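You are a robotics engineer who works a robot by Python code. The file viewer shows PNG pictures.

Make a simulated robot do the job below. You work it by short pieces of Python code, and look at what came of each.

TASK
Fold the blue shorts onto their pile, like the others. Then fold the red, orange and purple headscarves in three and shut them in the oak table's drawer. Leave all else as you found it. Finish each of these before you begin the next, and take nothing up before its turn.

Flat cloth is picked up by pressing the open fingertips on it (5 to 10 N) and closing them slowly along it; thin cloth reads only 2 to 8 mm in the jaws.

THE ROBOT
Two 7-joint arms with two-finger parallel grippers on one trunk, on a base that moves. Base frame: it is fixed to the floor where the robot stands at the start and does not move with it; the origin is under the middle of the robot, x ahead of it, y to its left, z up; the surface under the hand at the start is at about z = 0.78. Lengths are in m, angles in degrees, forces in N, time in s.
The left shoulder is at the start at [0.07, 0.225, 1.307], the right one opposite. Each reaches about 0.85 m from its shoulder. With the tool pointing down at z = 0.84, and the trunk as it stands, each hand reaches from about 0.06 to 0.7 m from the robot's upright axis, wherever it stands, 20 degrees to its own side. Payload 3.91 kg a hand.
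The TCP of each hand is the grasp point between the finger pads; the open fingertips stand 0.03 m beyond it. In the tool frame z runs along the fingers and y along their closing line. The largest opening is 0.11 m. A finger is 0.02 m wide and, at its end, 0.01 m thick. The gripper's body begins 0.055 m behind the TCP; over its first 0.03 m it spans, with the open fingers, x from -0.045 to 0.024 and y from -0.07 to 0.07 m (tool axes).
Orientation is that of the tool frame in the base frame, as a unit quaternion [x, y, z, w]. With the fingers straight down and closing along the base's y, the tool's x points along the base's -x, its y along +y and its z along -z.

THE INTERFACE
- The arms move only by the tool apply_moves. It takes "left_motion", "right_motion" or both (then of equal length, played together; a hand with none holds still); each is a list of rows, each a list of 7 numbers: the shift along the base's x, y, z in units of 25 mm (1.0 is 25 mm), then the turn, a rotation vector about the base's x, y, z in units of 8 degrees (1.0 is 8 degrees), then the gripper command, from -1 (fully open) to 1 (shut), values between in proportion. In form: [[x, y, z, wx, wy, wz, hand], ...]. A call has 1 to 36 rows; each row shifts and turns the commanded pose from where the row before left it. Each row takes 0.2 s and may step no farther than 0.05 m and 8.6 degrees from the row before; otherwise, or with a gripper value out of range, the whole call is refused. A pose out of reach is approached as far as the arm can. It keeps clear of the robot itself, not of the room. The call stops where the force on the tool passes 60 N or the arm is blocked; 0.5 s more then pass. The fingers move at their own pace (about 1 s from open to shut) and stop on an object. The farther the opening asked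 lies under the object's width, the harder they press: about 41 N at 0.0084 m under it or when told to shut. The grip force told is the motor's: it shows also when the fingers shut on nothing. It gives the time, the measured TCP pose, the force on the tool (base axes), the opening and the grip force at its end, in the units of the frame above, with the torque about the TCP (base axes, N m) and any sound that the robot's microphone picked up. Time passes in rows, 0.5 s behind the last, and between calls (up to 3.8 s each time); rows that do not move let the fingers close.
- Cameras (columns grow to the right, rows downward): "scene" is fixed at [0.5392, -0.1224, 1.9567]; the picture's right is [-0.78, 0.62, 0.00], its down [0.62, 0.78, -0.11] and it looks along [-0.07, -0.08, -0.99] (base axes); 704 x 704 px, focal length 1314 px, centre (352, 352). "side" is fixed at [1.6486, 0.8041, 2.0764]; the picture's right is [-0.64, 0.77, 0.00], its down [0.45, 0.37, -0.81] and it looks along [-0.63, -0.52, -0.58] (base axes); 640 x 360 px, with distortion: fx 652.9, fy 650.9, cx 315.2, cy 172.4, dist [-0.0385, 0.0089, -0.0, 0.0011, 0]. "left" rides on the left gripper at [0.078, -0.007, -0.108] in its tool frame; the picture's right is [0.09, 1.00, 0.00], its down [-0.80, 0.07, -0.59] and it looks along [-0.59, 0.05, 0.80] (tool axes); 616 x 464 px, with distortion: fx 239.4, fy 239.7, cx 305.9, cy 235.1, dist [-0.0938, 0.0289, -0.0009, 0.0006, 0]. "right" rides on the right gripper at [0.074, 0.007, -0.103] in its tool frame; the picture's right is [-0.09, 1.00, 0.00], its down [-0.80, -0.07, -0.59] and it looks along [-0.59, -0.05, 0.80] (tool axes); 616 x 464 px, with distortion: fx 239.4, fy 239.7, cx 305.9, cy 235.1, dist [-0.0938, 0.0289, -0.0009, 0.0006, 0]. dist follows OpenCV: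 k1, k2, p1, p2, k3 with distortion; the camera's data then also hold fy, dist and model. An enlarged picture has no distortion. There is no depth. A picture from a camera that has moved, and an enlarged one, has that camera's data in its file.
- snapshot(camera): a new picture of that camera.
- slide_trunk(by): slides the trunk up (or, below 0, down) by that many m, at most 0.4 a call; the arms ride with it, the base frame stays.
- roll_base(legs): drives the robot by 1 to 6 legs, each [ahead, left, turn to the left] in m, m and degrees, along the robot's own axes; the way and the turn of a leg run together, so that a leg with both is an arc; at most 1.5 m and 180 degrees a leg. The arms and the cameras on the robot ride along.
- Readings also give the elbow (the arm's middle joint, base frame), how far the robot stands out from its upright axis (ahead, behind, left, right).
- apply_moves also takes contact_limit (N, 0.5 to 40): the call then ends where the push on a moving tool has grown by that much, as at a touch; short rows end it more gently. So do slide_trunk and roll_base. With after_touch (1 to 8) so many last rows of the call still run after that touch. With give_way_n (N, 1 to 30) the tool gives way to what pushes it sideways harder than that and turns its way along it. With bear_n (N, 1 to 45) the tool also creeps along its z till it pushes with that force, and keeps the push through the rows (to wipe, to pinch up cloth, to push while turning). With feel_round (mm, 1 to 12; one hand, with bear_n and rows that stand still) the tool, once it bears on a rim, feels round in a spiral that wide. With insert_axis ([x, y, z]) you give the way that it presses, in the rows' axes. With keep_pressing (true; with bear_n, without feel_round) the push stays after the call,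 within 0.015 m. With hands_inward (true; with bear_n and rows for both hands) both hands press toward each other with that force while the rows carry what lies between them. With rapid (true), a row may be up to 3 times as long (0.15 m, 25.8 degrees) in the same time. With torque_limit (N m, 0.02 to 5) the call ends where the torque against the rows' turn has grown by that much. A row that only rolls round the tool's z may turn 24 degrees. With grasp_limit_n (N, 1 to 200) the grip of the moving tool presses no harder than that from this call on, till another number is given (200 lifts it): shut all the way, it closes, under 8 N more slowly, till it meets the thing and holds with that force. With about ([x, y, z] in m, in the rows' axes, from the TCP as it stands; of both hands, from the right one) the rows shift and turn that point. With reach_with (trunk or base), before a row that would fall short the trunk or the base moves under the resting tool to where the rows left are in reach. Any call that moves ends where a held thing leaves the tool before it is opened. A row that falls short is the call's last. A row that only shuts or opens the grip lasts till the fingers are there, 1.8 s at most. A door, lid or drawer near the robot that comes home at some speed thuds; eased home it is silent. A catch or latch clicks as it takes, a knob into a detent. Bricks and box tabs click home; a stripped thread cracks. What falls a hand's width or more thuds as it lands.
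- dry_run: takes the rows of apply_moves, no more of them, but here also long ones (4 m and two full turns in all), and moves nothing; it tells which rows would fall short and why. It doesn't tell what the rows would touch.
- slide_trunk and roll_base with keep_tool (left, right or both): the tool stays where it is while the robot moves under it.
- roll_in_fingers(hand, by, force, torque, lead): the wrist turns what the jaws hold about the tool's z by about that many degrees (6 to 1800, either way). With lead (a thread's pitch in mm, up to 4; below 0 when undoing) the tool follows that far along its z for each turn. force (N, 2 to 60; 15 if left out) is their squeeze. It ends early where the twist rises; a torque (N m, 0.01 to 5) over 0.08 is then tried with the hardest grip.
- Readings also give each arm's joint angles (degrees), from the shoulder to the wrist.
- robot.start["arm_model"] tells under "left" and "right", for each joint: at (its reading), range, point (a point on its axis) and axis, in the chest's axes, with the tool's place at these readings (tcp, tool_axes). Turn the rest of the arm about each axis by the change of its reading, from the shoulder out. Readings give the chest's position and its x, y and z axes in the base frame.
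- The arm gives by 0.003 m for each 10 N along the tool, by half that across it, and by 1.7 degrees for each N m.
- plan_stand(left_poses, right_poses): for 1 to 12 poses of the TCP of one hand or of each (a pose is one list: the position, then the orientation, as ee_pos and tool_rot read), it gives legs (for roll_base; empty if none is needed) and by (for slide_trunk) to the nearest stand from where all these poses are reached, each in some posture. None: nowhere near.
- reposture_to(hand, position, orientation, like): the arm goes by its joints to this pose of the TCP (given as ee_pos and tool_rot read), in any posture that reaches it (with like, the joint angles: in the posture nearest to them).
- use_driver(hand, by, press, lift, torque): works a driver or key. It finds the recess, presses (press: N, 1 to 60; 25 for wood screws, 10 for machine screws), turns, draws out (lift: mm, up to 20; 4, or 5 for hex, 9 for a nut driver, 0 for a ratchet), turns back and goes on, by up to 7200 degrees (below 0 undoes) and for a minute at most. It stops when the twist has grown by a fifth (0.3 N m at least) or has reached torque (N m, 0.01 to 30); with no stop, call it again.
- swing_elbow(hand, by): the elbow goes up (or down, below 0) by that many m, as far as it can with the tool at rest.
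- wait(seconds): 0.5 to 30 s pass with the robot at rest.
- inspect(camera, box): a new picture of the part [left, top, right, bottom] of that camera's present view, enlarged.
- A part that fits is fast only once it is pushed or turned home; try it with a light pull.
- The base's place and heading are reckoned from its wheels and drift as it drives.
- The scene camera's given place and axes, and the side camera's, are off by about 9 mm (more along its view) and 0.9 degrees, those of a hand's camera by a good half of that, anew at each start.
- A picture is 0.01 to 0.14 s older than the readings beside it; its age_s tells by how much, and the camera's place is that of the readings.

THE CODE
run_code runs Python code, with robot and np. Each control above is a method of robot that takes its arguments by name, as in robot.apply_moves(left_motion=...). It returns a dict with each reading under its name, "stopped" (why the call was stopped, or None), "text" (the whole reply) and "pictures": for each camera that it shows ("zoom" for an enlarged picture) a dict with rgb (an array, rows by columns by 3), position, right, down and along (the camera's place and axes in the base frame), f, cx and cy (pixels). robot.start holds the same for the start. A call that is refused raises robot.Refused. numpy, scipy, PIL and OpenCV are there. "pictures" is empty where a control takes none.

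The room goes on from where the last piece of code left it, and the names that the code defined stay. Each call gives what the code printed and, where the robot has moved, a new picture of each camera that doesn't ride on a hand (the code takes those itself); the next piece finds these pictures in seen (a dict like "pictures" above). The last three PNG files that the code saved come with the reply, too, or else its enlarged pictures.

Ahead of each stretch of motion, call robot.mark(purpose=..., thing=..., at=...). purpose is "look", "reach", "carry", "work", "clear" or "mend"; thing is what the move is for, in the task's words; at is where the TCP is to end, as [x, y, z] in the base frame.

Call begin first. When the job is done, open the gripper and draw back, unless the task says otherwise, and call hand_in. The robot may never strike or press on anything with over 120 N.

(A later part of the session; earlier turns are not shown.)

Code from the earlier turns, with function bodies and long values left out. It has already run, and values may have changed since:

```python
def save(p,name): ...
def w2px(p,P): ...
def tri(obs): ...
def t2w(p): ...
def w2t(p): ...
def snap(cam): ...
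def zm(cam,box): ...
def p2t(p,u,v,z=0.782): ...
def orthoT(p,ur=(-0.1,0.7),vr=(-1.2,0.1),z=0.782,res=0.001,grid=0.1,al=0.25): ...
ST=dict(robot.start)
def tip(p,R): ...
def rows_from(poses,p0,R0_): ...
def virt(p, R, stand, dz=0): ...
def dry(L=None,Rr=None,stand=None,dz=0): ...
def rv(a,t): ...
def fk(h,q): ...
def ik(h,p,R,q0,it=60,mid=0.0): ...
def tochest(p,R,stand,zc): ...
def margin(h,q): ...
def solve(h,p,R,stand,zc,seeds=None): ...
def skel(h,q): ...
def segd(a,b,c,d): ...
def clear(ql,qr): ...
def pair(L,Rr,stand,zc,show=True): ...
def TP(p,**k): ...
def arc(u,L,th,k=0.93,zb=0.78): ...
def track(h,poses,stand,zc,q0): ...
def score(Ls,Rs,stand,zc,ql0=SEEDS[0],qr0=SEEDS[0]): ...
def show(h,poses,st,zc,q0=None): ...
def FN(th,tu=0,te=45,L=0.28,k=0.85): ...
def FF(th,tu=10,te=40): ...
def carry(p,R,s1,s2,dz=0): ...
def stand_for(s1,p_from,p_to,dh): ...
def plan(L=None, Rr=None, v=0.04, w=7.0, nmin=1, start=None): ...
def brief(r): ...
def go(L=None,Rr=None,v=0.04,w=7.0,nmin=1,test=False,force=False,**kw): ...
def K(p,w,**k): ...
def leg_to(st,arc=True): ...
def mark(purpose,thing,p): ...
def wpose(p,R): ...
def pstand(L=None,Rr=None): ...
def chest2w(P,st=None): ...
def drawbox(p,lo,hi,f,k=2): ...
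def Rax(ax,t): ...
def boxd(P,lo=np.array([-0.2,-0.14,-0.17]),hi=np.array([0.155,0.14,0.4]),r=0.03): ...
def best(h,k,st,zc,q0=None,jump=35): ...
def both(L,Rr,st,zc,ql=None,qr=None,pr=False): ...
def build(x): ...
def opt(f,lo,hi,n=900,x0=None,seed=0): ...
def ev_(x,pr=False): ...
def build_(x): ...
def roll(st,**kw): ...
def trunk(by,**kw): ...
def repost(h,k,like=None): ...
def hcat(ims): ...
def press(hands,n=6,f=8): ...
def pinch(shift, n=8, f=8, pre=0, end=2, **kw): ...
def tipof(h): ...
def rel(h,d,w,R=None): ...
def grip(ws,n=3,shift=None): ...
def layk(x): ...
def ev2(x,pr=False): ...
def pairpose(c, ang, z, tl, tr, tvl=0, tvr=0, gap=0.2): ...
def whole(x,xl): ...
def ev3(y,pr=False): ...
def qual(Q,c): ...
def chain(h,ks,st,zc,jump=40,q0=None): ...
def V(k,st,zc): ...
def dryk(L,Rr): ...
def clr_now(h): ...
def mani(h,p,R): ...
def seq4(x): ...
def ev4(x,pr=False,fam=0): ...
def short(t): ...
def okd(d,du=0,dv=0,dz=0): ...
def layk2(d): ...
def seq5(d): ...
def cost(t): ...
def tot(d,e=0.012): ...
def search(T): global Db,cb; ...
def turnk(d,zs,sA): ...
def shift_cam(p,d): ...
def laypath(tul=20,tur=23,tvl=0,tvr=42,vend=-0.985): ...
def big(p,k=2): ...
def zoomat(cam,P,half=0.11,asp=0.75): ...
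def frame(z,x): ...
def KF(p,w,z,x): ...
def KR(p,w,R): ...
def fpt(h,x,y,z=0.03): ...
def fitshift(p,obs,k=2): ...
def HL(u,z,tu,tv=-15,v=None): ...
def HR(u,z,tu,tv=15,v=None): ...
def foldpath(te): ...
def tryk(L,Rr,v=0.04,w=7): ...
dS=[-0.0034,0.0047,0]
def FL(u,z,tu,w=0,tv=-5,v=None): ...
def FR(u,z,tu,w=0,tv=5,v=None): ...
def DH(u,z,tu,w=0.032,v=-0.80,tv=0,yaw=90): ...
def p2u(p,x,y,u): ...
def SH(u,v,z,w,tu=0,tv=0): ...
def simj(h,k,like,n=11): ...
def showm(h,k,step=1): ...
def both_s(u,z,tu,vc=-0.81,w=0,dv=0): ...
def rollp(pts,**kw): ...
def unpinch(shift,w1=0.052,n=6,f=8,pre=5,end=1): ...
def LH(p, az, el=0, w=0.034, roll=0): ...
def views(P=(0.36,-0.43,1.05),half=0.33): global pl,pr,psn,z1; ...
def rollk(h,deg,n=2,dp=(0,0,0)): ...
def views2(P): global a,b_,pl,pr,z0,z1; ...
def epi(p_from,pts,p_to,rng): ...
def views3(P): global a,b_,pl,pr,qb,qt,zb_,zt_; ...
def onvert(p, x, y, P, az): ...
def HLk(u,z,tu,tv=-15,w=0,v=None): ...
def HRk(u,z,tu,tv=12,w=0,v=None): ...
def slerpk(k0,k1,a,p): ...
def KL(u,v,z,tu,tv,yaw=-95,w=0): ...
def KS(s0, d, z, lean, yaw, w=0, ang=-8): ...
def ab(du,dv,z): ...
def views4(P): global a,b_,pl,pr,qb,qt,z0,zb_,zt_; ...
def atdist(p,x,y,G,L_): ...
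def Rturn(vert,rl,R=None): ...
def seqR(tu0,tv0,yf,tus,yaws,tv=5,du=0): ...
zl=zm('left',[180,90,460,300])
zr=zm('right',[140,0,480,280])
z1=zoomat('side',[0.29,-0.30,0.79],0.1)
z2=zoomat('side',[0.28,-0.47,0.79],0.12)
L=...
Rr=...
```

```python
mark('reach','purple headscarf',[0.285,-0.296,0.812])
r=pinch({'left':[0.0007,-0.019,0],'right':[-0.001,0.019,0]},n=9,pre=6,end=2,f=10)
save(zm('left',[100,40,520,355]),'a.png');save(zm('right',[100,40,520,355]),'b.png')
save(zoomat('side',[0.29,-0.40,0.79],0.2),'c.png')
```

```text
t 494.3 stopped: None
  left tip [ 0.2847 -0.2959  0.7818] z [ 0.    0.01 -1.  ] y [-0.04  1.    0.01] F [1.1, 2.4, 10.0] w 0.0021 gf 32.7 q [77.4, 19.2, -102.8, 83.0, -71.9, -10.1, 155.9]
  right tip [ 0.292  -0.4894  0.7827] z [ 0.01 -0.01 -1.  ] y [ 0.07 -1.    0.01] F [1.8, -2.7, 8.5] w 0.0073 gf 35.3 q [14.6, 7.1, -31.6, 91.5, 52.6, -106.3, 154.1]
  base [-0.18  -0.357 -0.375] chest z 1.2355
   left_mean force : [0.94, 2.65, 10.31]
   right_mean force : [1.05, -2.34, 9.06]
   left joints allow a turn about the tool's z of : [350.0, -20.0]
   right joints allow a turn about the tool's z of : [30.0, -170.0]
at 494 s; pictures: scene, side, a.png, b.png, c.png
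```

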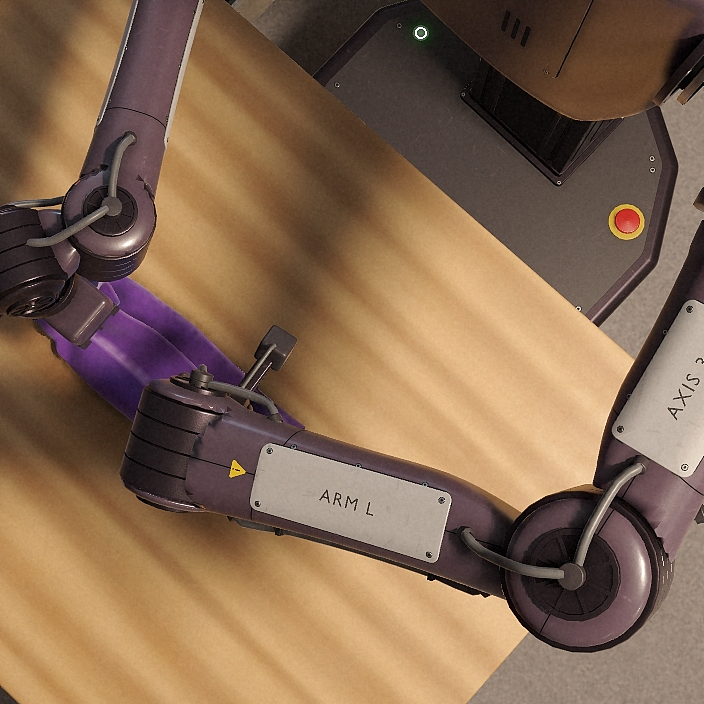

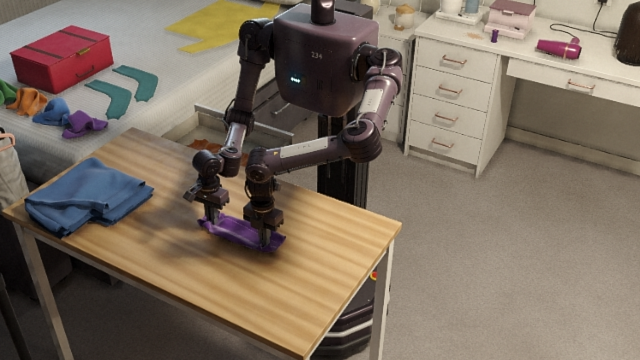

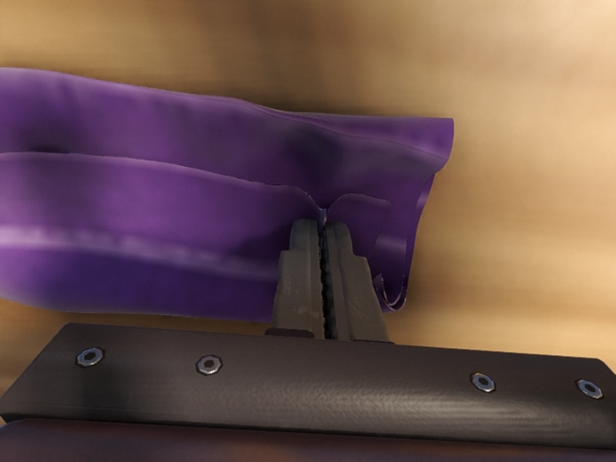

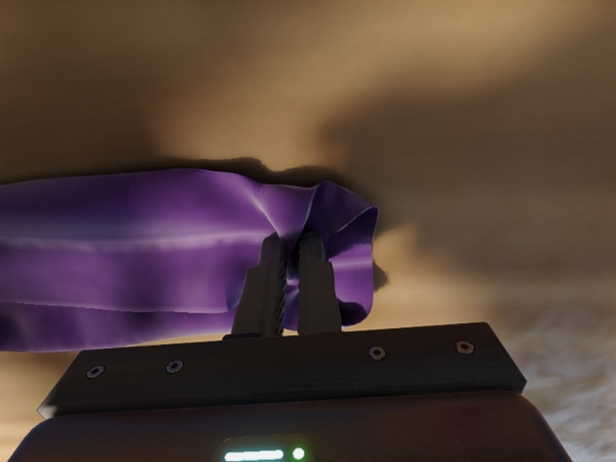

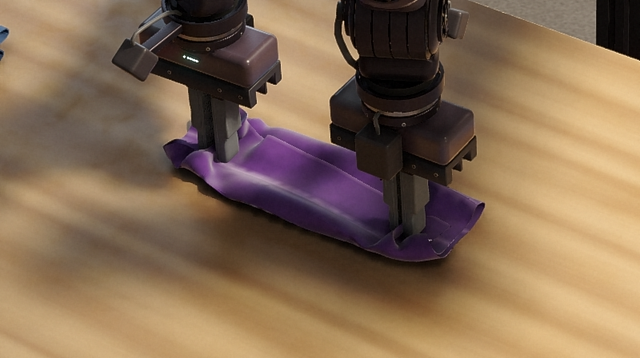

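```python
save(zm('left',[280,100,440,270]),'a.png')
save(zoomat('side',[0.285,-0.28,0.79],0.075),'b.png')
pz=shift_cam(zm('scene',[160,320,340,470]),dS);save(pz,'c.png')
```

```text
at 494 s; pictures: a.png, b.png, c.png
```

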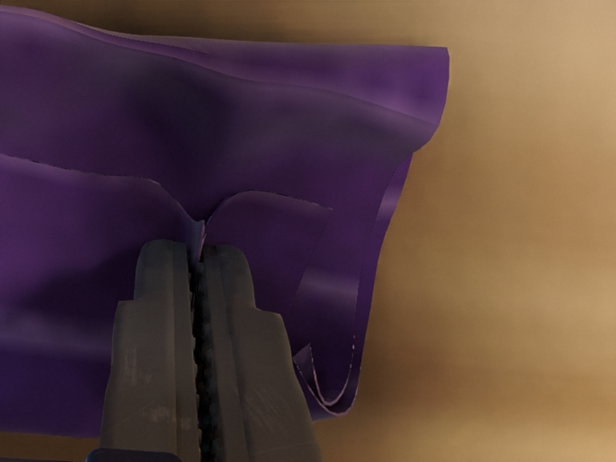

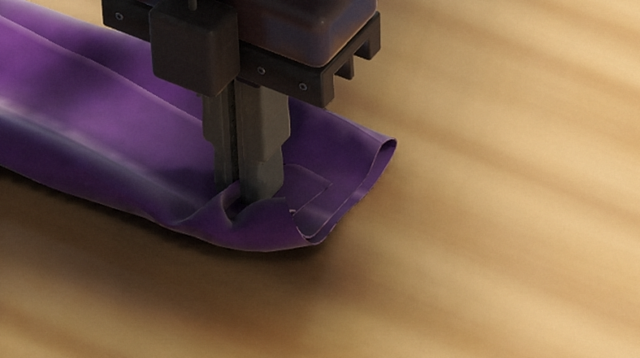

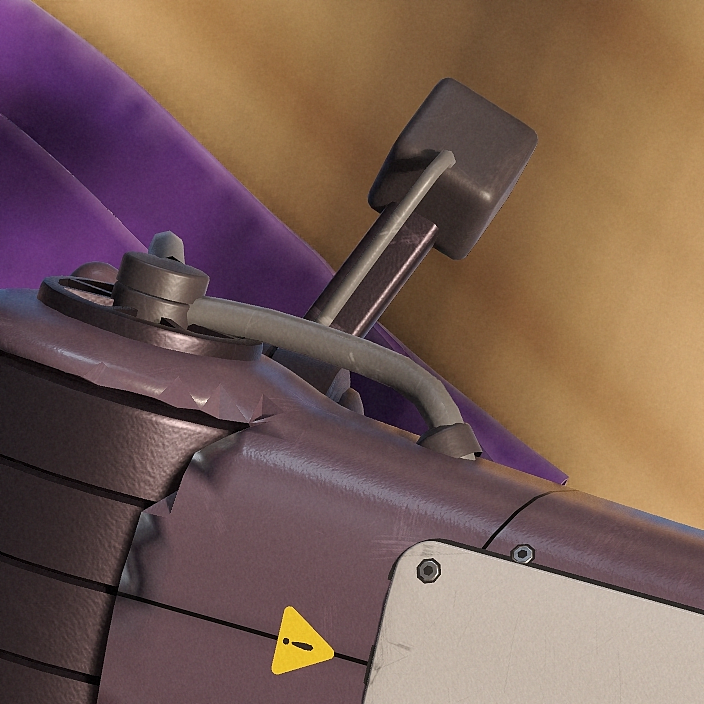

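```python
mark('mend','purple headscarf',[0.284,-0.276,0.812])
r=unpinch({'left':[-0.0007,0.020,0]},w1=0.052,n=6,f=10,pre=1)
save(zm('left',[100,40,520,355]),'a.png')
save(zoomat('side',[0.285,-0.28,0.79],0.09),'b.png')
```

```text
t 496.0 stopped: None
  left tip [ 0.2835 -0.2789  0.782 ] z [-0.  0. -1.] y [-0.03  1.    0.  ] F [2.4, -4.3, 10.0] w 0.052 gf 0.0 q [77.4, 22.4, -102.7, 85.0, -71.6, -10.1, 154.5]
  right tip [ 0.2919 -0.4896  0.7827] z [ 0.01 -0.   -1.  ] y [ 0.07 -1.    0.  ] F [1.0, -3.3, 10.4] w 0.0075 gf 35.6 q [14.5, 6.8, -31.1, 91.4, 52.6, -106.3, 153.7]
  base [-0.18  -0.357 -0.375] chest z 1.2356
   left joints allow a turn about the tool's z of : [350.0, -20.0]
at 496 s; pictures: scene, side, a.png, b.png
```

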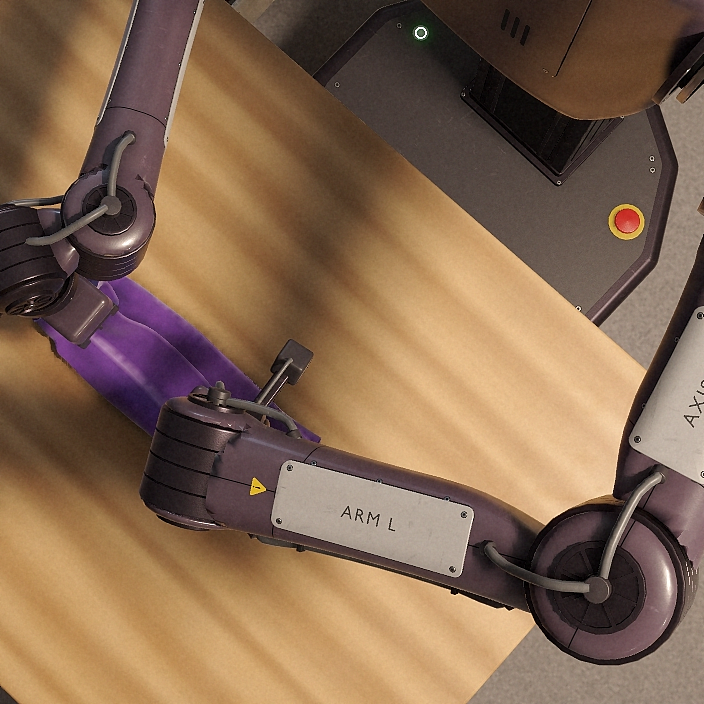

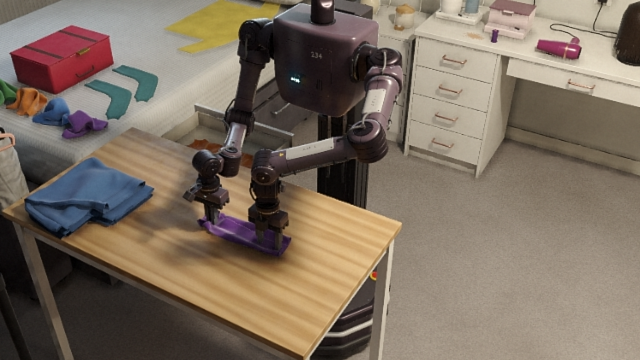

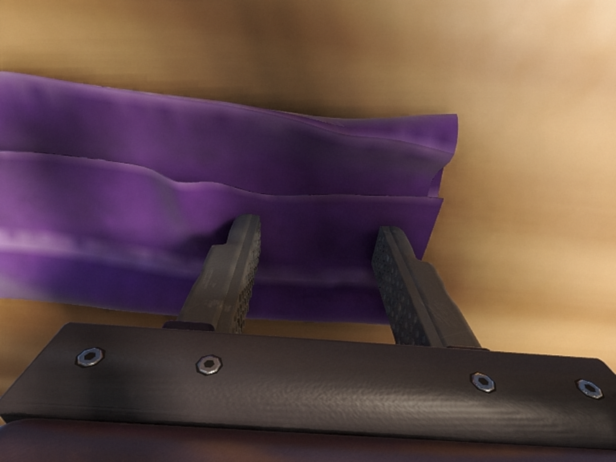

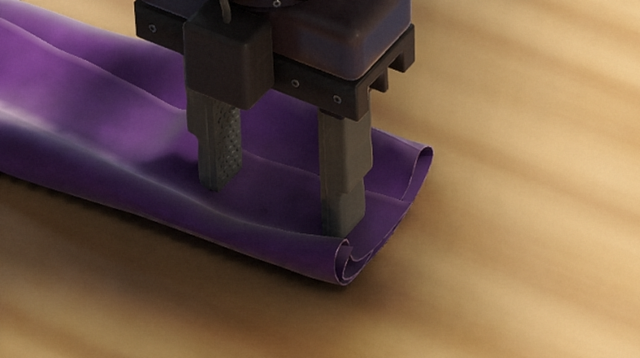

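```python
mark('mend','purple headscarf',[0.272,-0.298,0.812])
r=go([KL(0.282,-0.279,0.793,0,0,yaw=2,w=0.052),KL(0.273,-0.280,0.794,0,0,yaw=2,w=0.054),KL(0.271,-0.280,0.787,0,0,yaw=2,w=0.054)],None,v=0.008,nmin=4)
r=pinch({'left':[0.0007,-0.020,0]},n=10,pre=5,end=2,f=16)
save(zm('left',[180,60,480,285]),'a.png')
save(zoomat('side',[0.285,-0.28,0.79],0.09),'b.png')
```

```text
t 497.6 stopped: None
  left tip [ 0.2701 -0.278   0.7833] z [-0.  0. -1.] y [-0.04  1.    0.  ] F [3.1, 0.0, 3.9] w 0.0525 gf 0.0 q [77.0, 23.7, -102.3, 88.4, -72.3, -11.4, 156.4]
  right tip [ 0.292  -0.4894  0.7827] z [ 0.01 -0.   -1.  ] y [ 0.07 -1.    0.  ] F [0.5, -3.4, 10.5] w 0.0075 gf 35.0 q [14.5, 6.9, -31.2, 91.5, 52.6, -106.4, 153.8]
  base [-0.18  -0.357 -0.375] chest z 1.2355
   left joints allow a turn about the tool's z of : [350.0, -20.0]
t 501.2 stopped: None
  left tip [ 0.2722 -0.2965  0.7817] z [ 0.    0.01 -1.  ] y [-0.04  1.    0.01] F [0.9, 3.8, 16.1] w 0.0086 gf 40.1 q [76.4, 20.0, -101.8, 85.6, -72.9, -12.0, 157.6]
  right tip [ 0.292  -0.4894  0.7827] z [ 0.01 -0.   -1.  ] y [ 0.07 -1.    0.  ] F [1.0, -1.8, 9.3] w 0.0073 gf 34.9 q [14.4, 6.7, -30.9, 91.4, 52.6, -106.2, 153.5]
  base [-0.18  -0.357 -0.375] chest z 1.2355
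   left_mean force : [0.89, 3.82, 16.12]
   right_mean force : [0.91, -1.62, 9.55]
   left joints allow a turn about the tool's z of : [350.0, -20.0]
at 501 s; pictures: scene, side, a.png, b.png
```

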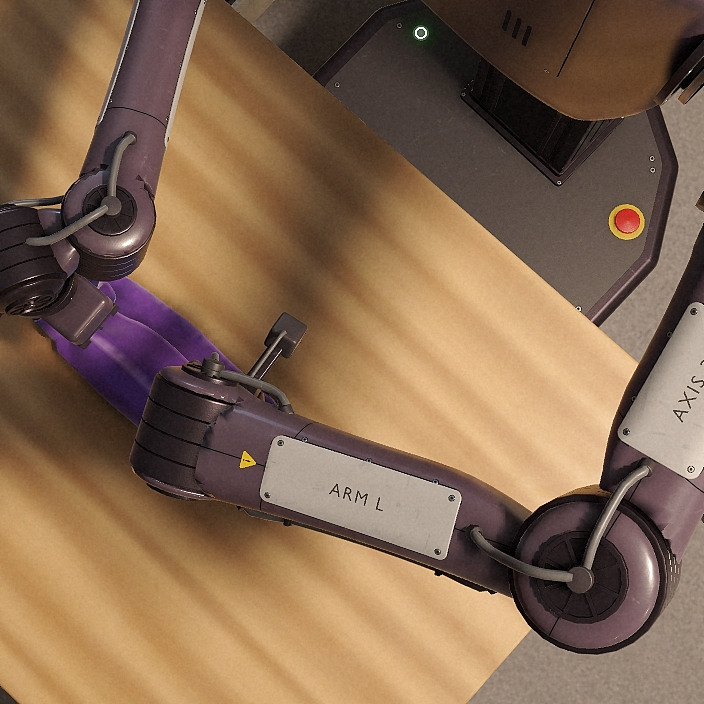

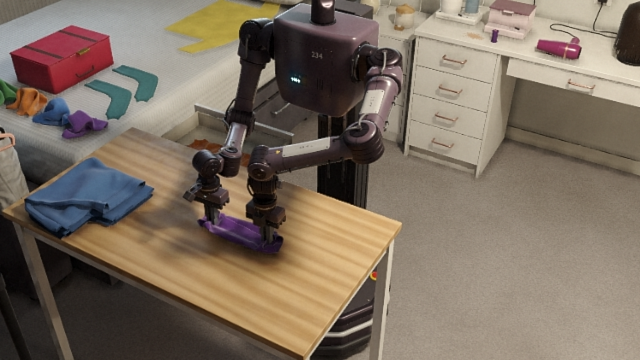

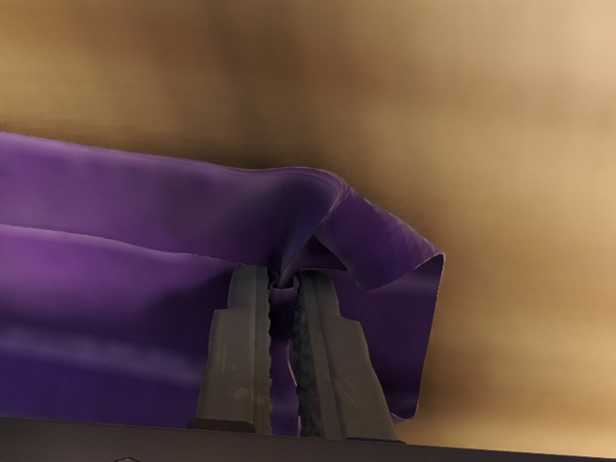

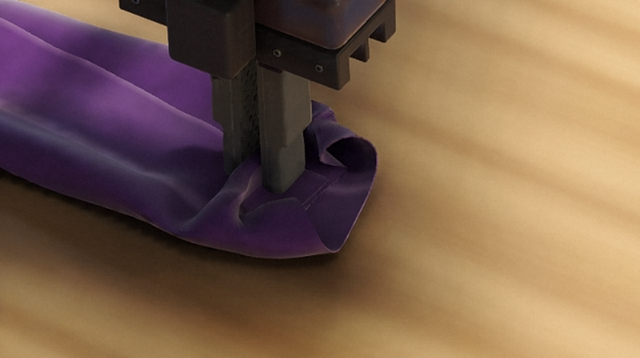

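```python
mark('carry','purple headscarf',[0.28,-0.296,0.895])
L=[KL(0.273,-0.2965,0.80,0,0,yaw=2,w=0),KL(0.276,-0.296,0.835,2,0,yaw=1,w=0),KL(0.280,-0.296,0.865,4,0,yaw=0,w=0)]
Rr=[KL(0.292,-0.4895,0.80,0,0,yaw=-176,w=0),KL(0.290,-0.490,0.835,3,0,yaw=-177,w=0),KL(0.288,-0.490,0.865,6,0,yaw=-177,w=0)]
r=go(L,Rr,v=0.014)
save(zoomat('side',[0.28,-0.39,0.84],0.2),'a.png')
save(snap('left'),'b.png');save(snap('right'),'c.png')
print({k:v for k,v in ST.items() if 'stand' in k or 'elbow' in k})
```

```text
t 503.2 stopped: None
  left tip [ 0.2792 -0.2977  0.859 ] z [ 0.06 -0.01 -1.  ] y [ 0.    1.   -0.01] F [1.0, -1.2, 1.1] w 0.0083 gf 39.2 q [87.8, 23.3, -102.4, 96.5, -75.5, -6.8, 163.0]
  right tip [ 0.2864 -0.4902  0.8597] z [ 0.1  0.  -1. ] y [ 0.06 -1.    0.  ] F [0.0, 1.3, -2.0] w 0.0031 gf 17.8 q [17.8, 16.0, -37.2, 106.2, 52.6, -115.6, 162.3]
  base [-0.18  -0.357 -0.375] chest z 1.2354
   left joints allow a turn about the tool's z of : [350.0, -10.0]
   right joints allow a turn about the tool's z of : [10.0, -160.0]
{'left_elbow': [0.4429, 0.028, 1.22], 'right_elbow': [0.367, -0.614, 0.963], 'stands out': [0.56, 0.26, 0.39, 0.37]}
at 503 s; pictures: scene, side, a.png, b.png, c.png
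```

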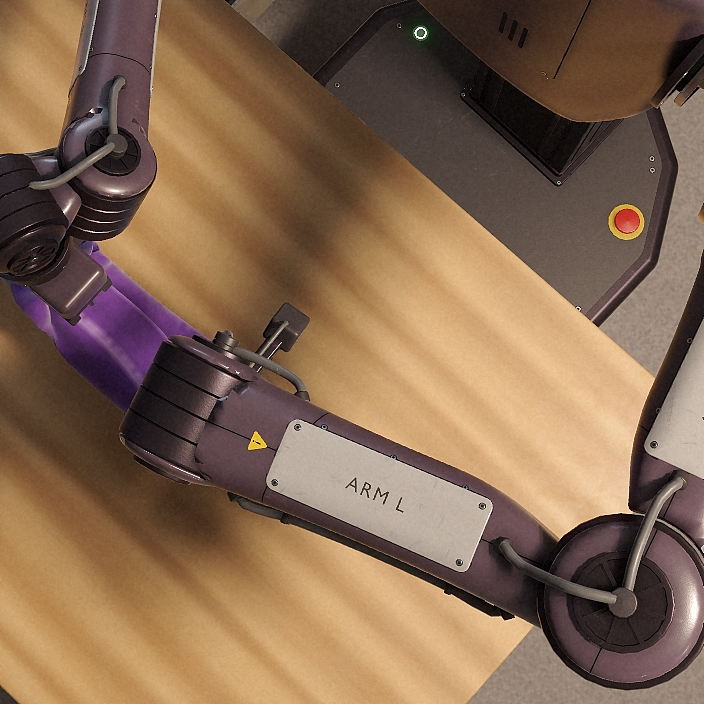

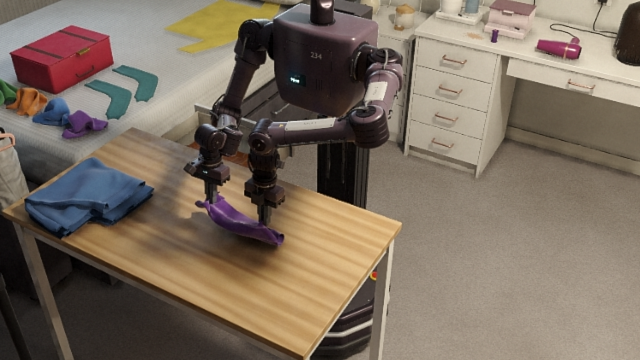

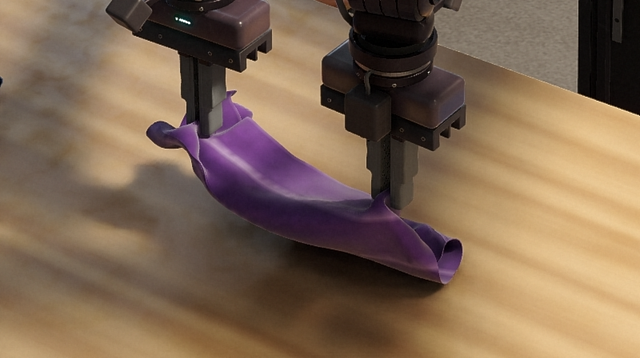

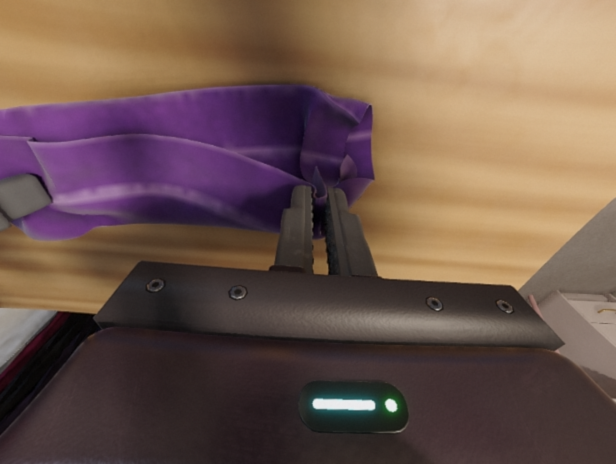

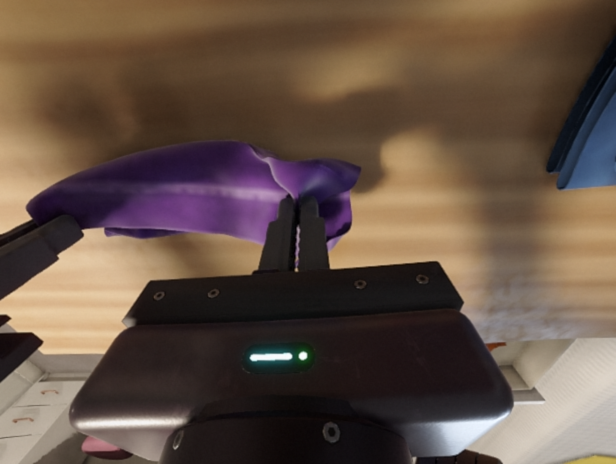

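```python
save(zoomat('side',[0.285,-0.49,0.85],0.08),'a.png')
save(zm('right',[230,130,390,260]),'b.png')
save(zm('left',[0,80,200,260]),'c.png')
print(ST['right_width'],ST['right_finger_force'])
```

```text
0.0031 17.8
at 503 s; pictures: a.png, b.png, c.png
```

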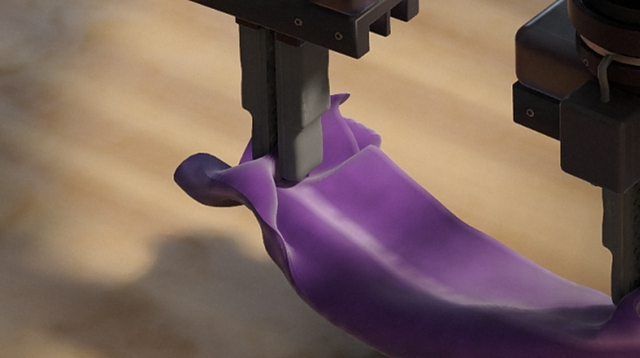

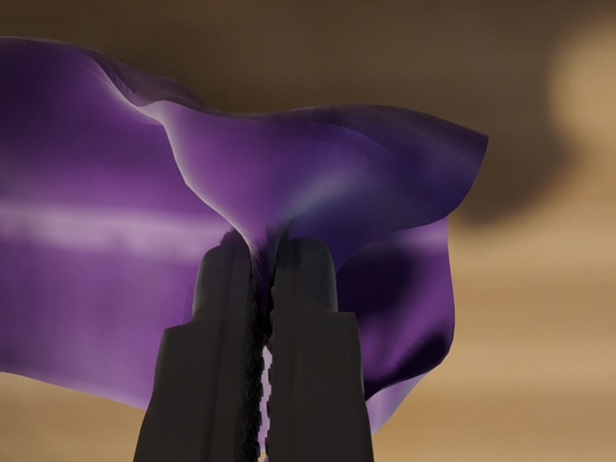

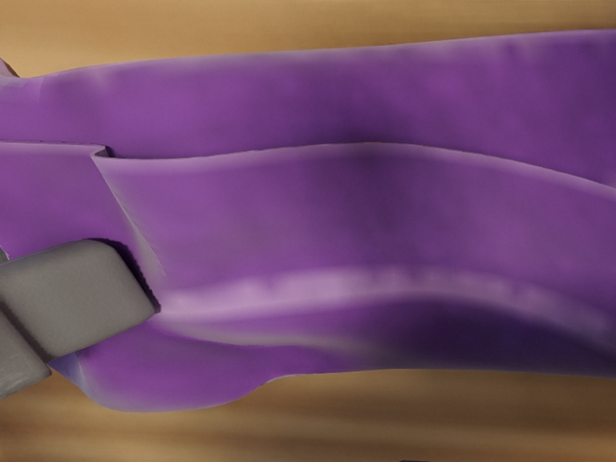

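```python
mark('carry','purple headscarf',[-0.236,-0.816,0.89])
r=rollp([(-0.47,-0.46,0),(-0.698,-0.78,0)])
save(snap('left'),'a.png');save(snap('right'),'b.png')
save(zoomat('side',[-0.2,-0.81,0.76],0.3),'c.png')
```

```text
t 508.0 stopped: None
  left tip [-0.2405 -0.7208  0.8597] z [ 0.07 -0.01 -1.  ] y [-0.    1.   -0.01] F [1.5, -0.2, 2.1] w 0.0083 gf 39.3 q [87.8, 23.6, -102.4, 97.1, -75.4, -7.3, 163.3]
  right tip [-0.2312 -0.9141  0.8596] z [ 0.1   0.01 -1.  ] y [ 0.07 -1.    0.  ] F [0.0, 1.3, -0.6] w 0.0031 gf 18.4 q [17.8, 15.9, -37.1, 106.1, 52.6, -115.6, 162.3]
  base [-0.701 -0.78   0.025] chest z 1.2355
at 508 s; pictures: scene, side, a.png, b.png, c.png
```

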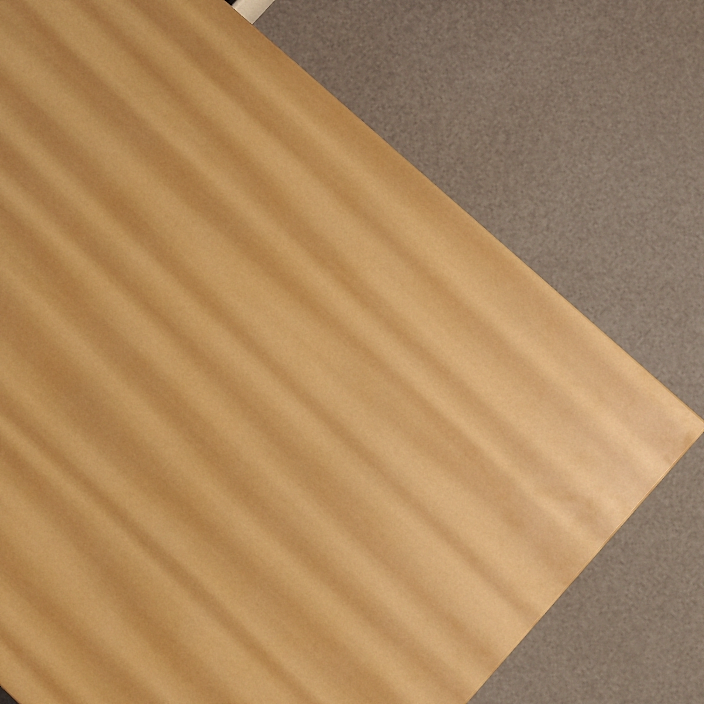

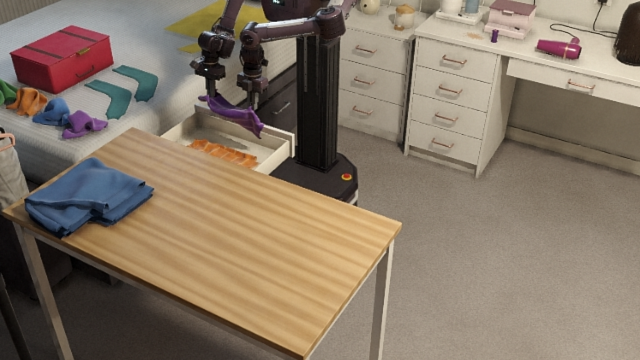

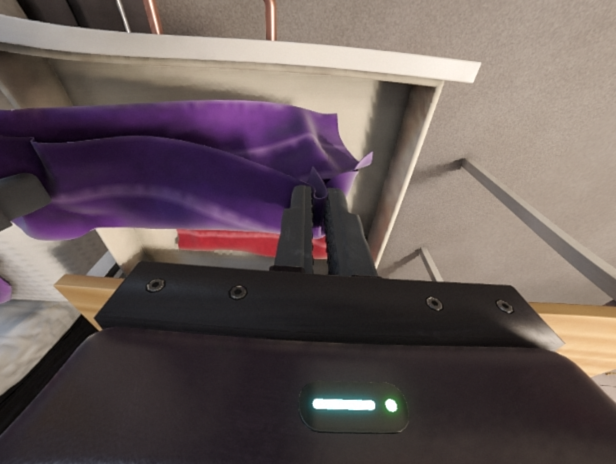

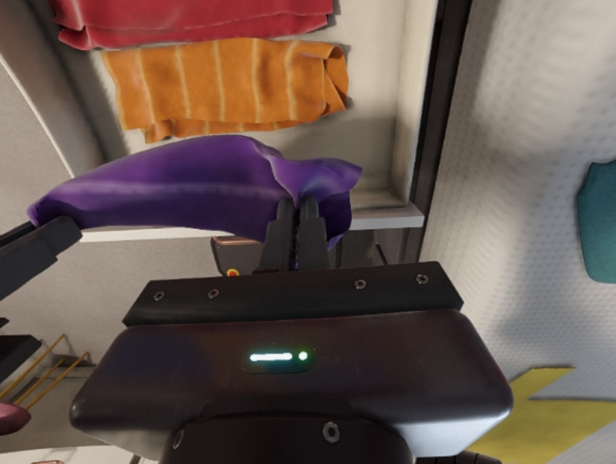

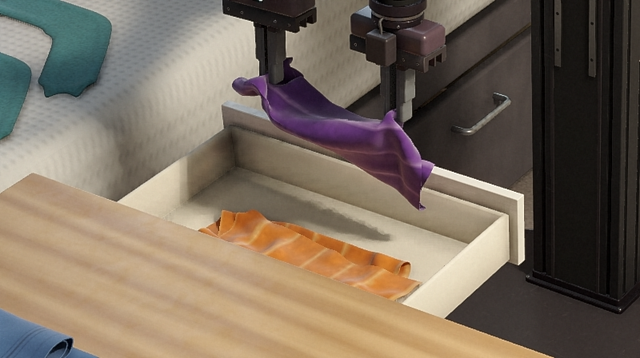

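```python
save(zoomat('side',[-0.24,-0.72,0.82],0.11),'a.png')
save(zm('left',[220,80,420,250]),'b.png')
pl=snap('left');pr=snap('right')
print('front top inner edge (left cam)',p2t(pl,200,53,0.751).round(3),p2t(pl,350,66,0.751).round(3),'outer',p2t(pl,200,35,0.751).round(3),p2t(pl,480,62,0.751).round(3))
print('left wall inner top',p2t(pl,430,90,0.732).round(3),p2t(pl,385,215,0.732).round(3))
print('right cam front',p2t(pr,400,214,0.751).round(3),p2t(pr,424,222,0.751).round(3))
save(orthoT(pr,ur=(-0.32,0.05),vr=(-1.08,-0.58),z=0.668,res=0.0007,grid=0.05),'c.png')
```

```text
front top inner edge (left cam) [-0.305 -0.823  0.751] [-0.306 -0.699  0.751] outer [-0.317 -0.821  0.751] [-0.322 -0.594  0.751]
left wall inner top [-0.295 -0.618  0.732] [-0.15  -0.619  0.732]
right cam front [-0.288 -1.03   0.751] [-0.299 -1.063  0.751]
at 508 s; pictures: a.png, b.png, c.png
```

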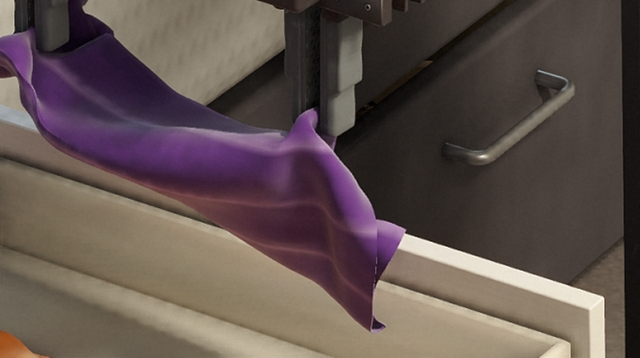

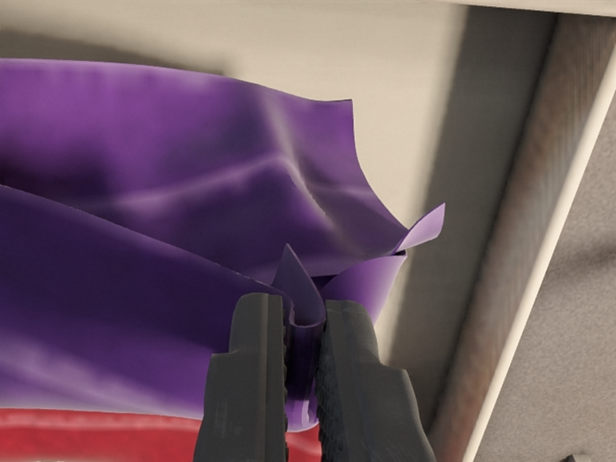

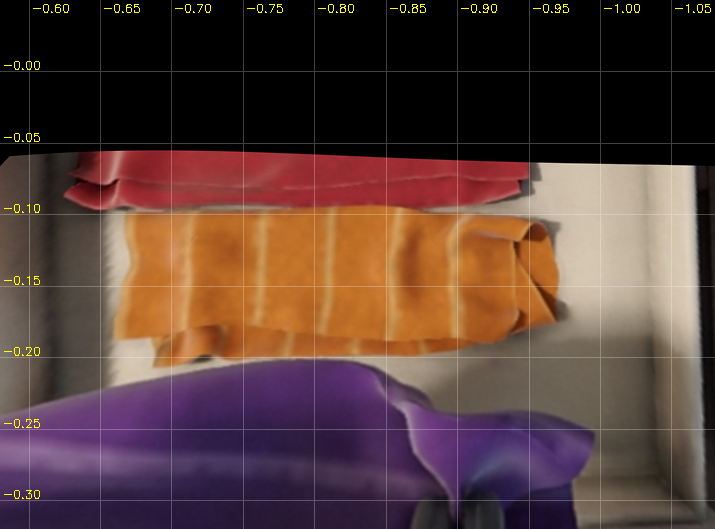

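```python
zs=shift_cam(zoomat('side',[-0.24,-0.72,0.82],0.11),dS);zl=zm('left',[220,80,420,250]);
save(zm('right',[10,120,260,260]),'a.png')
save(zm('left',[0,80,400,260]),'b.png')
save(zoomat('side',[-0.24,-0.69,0.80],0.06),'c.png')
```

```text
at 508 s; pictures: a.png, b.png, c.png
```

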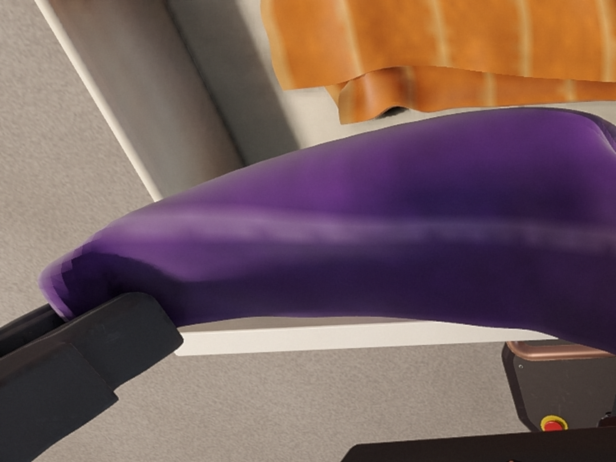

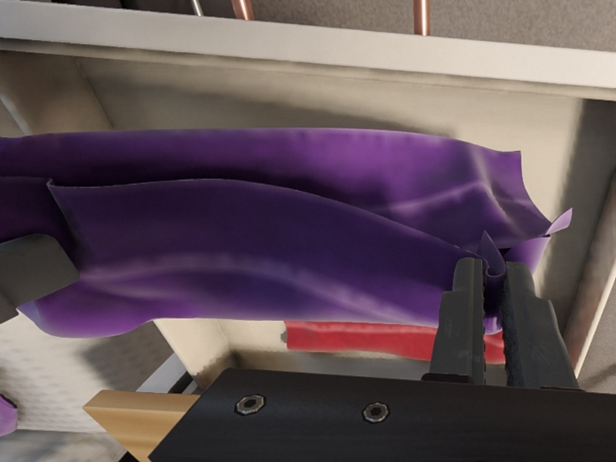

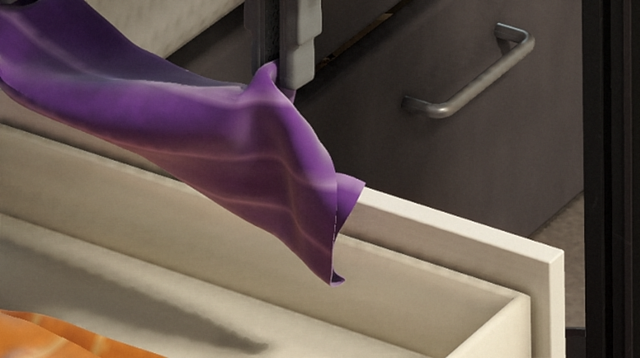

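```python
zs=shift_cam(zoomat('side',[-0.24,-0.69,0.80],0.06),dS);zl=zm('left',[220,80,420,250])
S={'tipA':(364,183),'low':(333,287),'low2':(345,281),'mid':(335,190),'top':(273,63),'ftip':(300,85)}
Lc={'nearfold':(352,100),'corner':(443,205),'c2':(405,228),'c3':(405,254),'loop':(290,245)}
for a,pa in S.items():
    for b,pb in Lc.items():
        X,e=tri([(zs,*pa),(zl,*pb)]);X=w2t(X)
        if np.abs(np.array(e)[0]).max()<22: print(a,b,X.round(3),e)
print(w2px(zs,t2w(tipof('left'))))
```

```text
tipA nearfold [-0.28  -0.698  0.776] [array([-18.6,   0.4]), array([ 32.3, -18.6])]
tipA corner [-0.254 -0.673  0.797] [array([-7.6,  0.7]), array([13.7, -6.9])]
tipA c2 [-0.25  -0.678  0.798] [array([-19.1,   0.4]), array([ 33. , -16.3])]
tipA c3 [-0.244 -0.675  0.802] [array([-21.9,   0.1]), array([ 37.5, -17.9])]
low nearfold [-0.261 -0.698  0.716] [array([-1.8,  0.1]), array([ 2.6, -1.5])]
low corner [-0.229 -0.666  0.745] [array([12. , -0.8]), array([-16.3,   8.4])]
low c2 [-0.224 -0.672  0.745] [array([-2.5,  0.2]), array([ 3.5, -1.7])]
low c3 [-0.216 -0.669  0.75 ] [array([-6.1,  0.1]), array([ 8.1, -3.9])]
low2 nearfold [-0.264 -0.696  0.719] [array([-7.9,  0.3]), array([10.9, -6.3])]
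low2 corner [-0.232 -0.664  0.747] [array([ 5.8, -0.3]), array([-7.9,  4.1])]
low2 c2 [-0.227 -0.67   0.748] [array([-8.6,  0.2]), array([11.7, -5.8])]
low2 c3 [-0.22  -0.667  0.753] [array([-12.1,   0.1]), array([16.3, -7.9])]
mid nearfold [-0.274 -0.704  0.772] [array([-4. ,  0.2]), array([ 6.9, -4. ])]
mid corner [-0.249 -0.679  0.794] [array([ 7.1, -0.4]), array([-12. ,   6.1])]
mid c2 [-0.244 -0.683  0.795] [array([-4.5,  0.2]), array([ 7.7, -3.9])]
mid c3 [-0.238 -0.681  0.798] [array([-7.3,  0.1]), array([12.3, -6. ])]
top loop [-0.259 -0.726  0.856] [array([3.9, 0.7]), array([-8.6,  4.4])]
ftip nearfold [-0.282 -0.719  0.833] [array([12.3, -0.1]), array([-27.4,  16.4])]
ftip corner [-0.264 -0.701  0.848] [array([20.2, -1.4]), array([-46.9,  24.3])]
ftip c2 [-0.26  -0.704  0.848] [array([11.9, -0. ]), array([-26.4,  13.5])]
ftip c3 [-0.256 -0.702  0.851] [array([9.9, 0.2]), array([-21.7,  10.7])]
ftip loop [-0.259 -0.719  0.845] [array([-10.9,  -1.6]), array([ 23.7, -11.9])]
[265.5766918   74.42118973]
at 508 s; pictures: 1708_zoom.png, 1709_zoom.png
```

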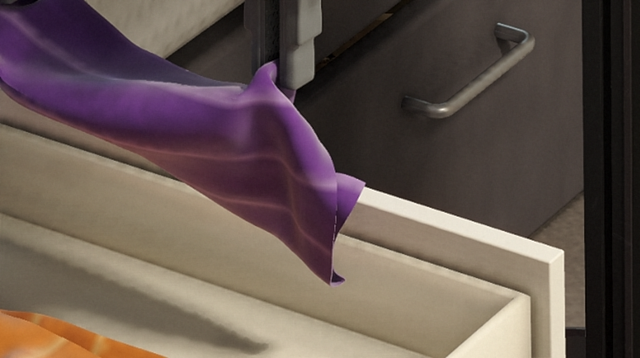

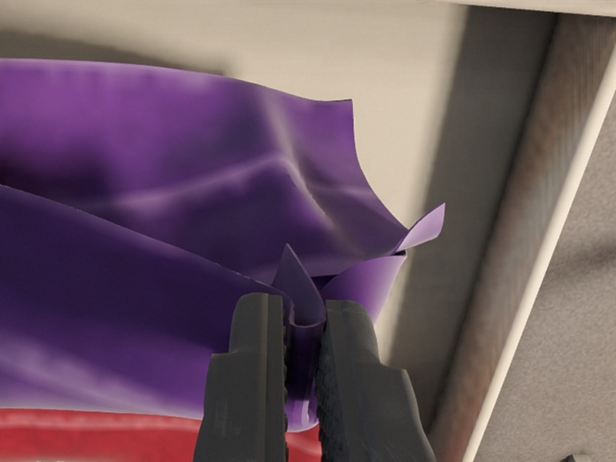

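```python
L=[KL(-0.252,-0.721,0.825,2,0,yaw=0,w=0),KL(-0.250,-0.721,0.80,0,0,yaw=0,w=0),KL(-0.232,-0.721,0.768,0,0,yaw=0,w=0),KL(-0.212,-0.722,0.738,0,0,yaw=0,w=0)]
Rr=[KL(-0.231,-0.914,0.825,4,0,yaw=-177,w=0),KL(-0.231,-0.914,0.795,2,0,yaw=-177,w=0),KL(-0.231,-0.915,0.755,0,0,yaw=-177,w=0),KL(-0.231,-0.915,0.715,0,0,yaw=-177,w=0)]
mark('carry','purple headscarf',[-0.243,-0.721,0.70])
r=go(L,Rr,v=0.013)
save(snap('left'),'a.png');save(snap('right'),'b.png')
save(zoomat('side',[-0.24,-0.79,0.70],0.2),'c.png')
```

```text
t 511.5 stopped: None
  left tip [-0.2115 -0.7217  0.7375] z [ 0.01 -0.   -1.  ] y [ 0.  1. -0.] F [-0.1, -0.2, 3.1] w 0.0083 gf 39.2 q [76.4, 14.3, -109.7, 72.8, -64.0, -6.5, 149.1]
  right tip [-0.2308 -0.914   0.7148] z [ 0. -0. -1.] y [ 0.05 -1.    0.  ] F [-0.2, 1.4, -0.9] w 0.0031 gf 18.4 q [9.7, -1.7, -23.1, 82.5, 52.6, -92.8, 147.8]
  base [-0.701 -0.78   0.025] chest z 1.2351
   left joints allow a turn about the tool's z of : [340.0, -30.0]
   right joints allow a turn about the tool's z of : [50.0, -360.0]
at 511 s; pictures: scene, side, a.png, b.png, c.png
```

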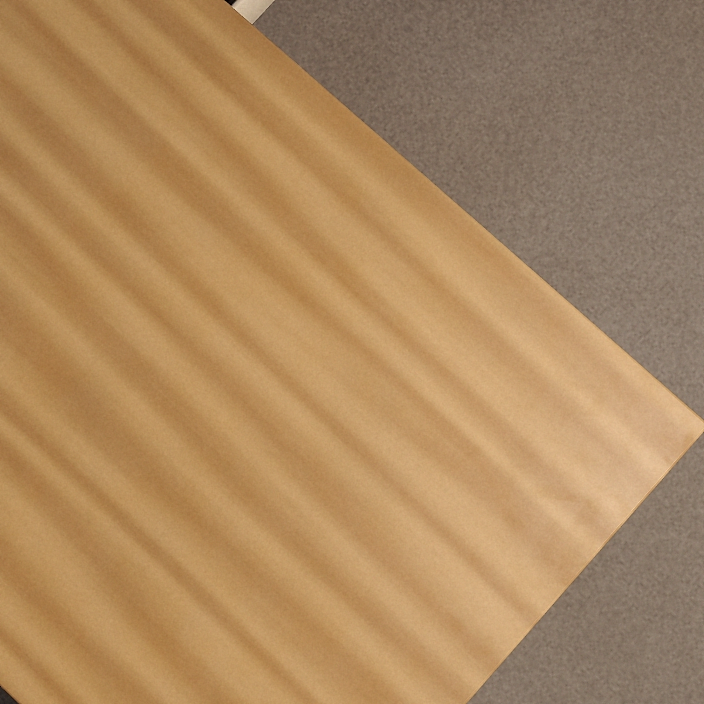

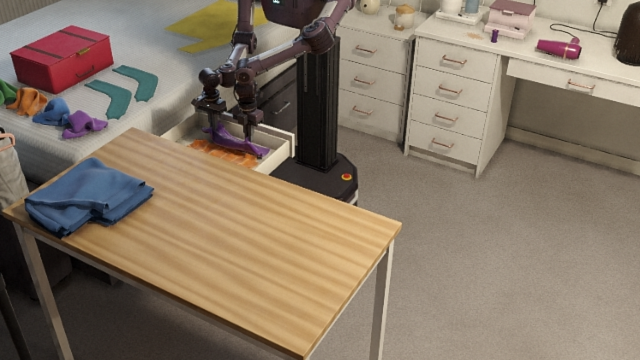

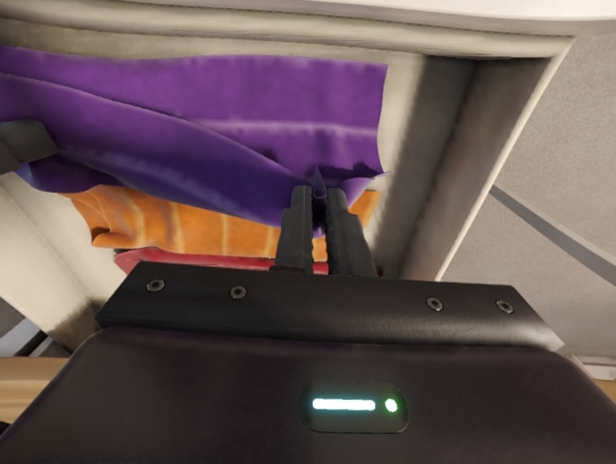

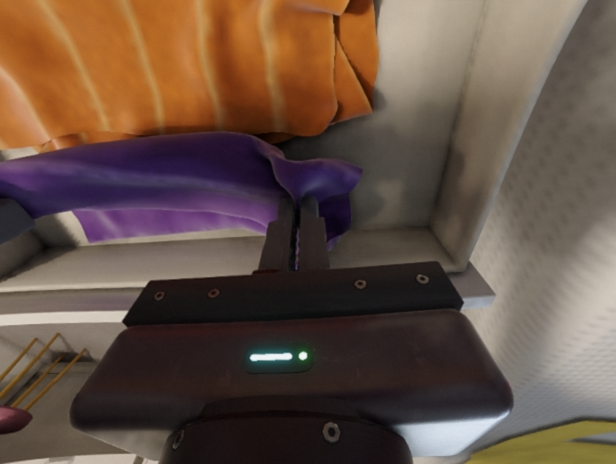

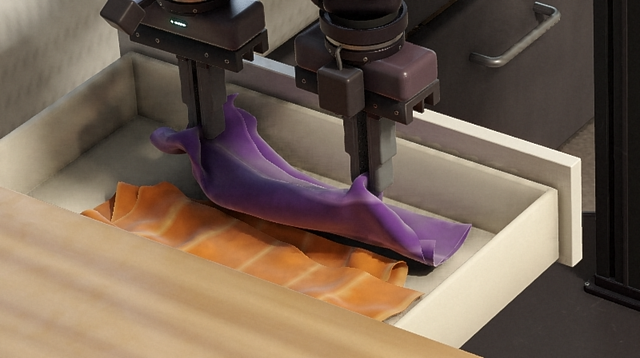

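```python
pl=snap('left');pr=snap('right')
for q in [(387,65),(300,58),(150,57),(20,47),(383,170)]: print(q,p2t(pl,*q,0.668).round(3))
print('floor/front line',p2t(pl,400,52,0.663).round(3),p2t(pl,200,47,0.663).round(3), 'R',p2t(pr,400,229,0.663).round(3),p2t(pr,200,237,0.663).round(3))
print('R near fold',p2t(pr,90,243,0.668).round(3),p2t(pr,200,232,0.668).round(3))
save(orthoT(pl,ur=(-0.33,-0.13),vr=(-1.0,-0.58),z=0.668,res=0.0005,grid=0.05),'a.png')
save(zoomat('side',[-0.24,-0.72,0.69],0.09),'b.png');save(zoomat('side',[-0.24,-0.91,0.70],0.09),'c.png')
```

```text
(387, 65) [-0.287 -0.679  0.668]
(300, 58) [-0.285 -0.74   0.668]
(150, 57) [-0.279 -0.846  0.668]
(20, 47) [-0.276 -0.933  0.668]
(383, 170) [-0.21  -0.661  0.668]
floor/front line [-0.296 -0.67   0.663] [-0.287 -0.811  0.663] R [-0.286 -1.011  0.663] [-0.288 -0.804  0.663]
R near fold [-0.288 -0.679  0.668] [-0.278 -0.809  0.668]
at 511 s; pictures: a.png, b.png, c.png
```

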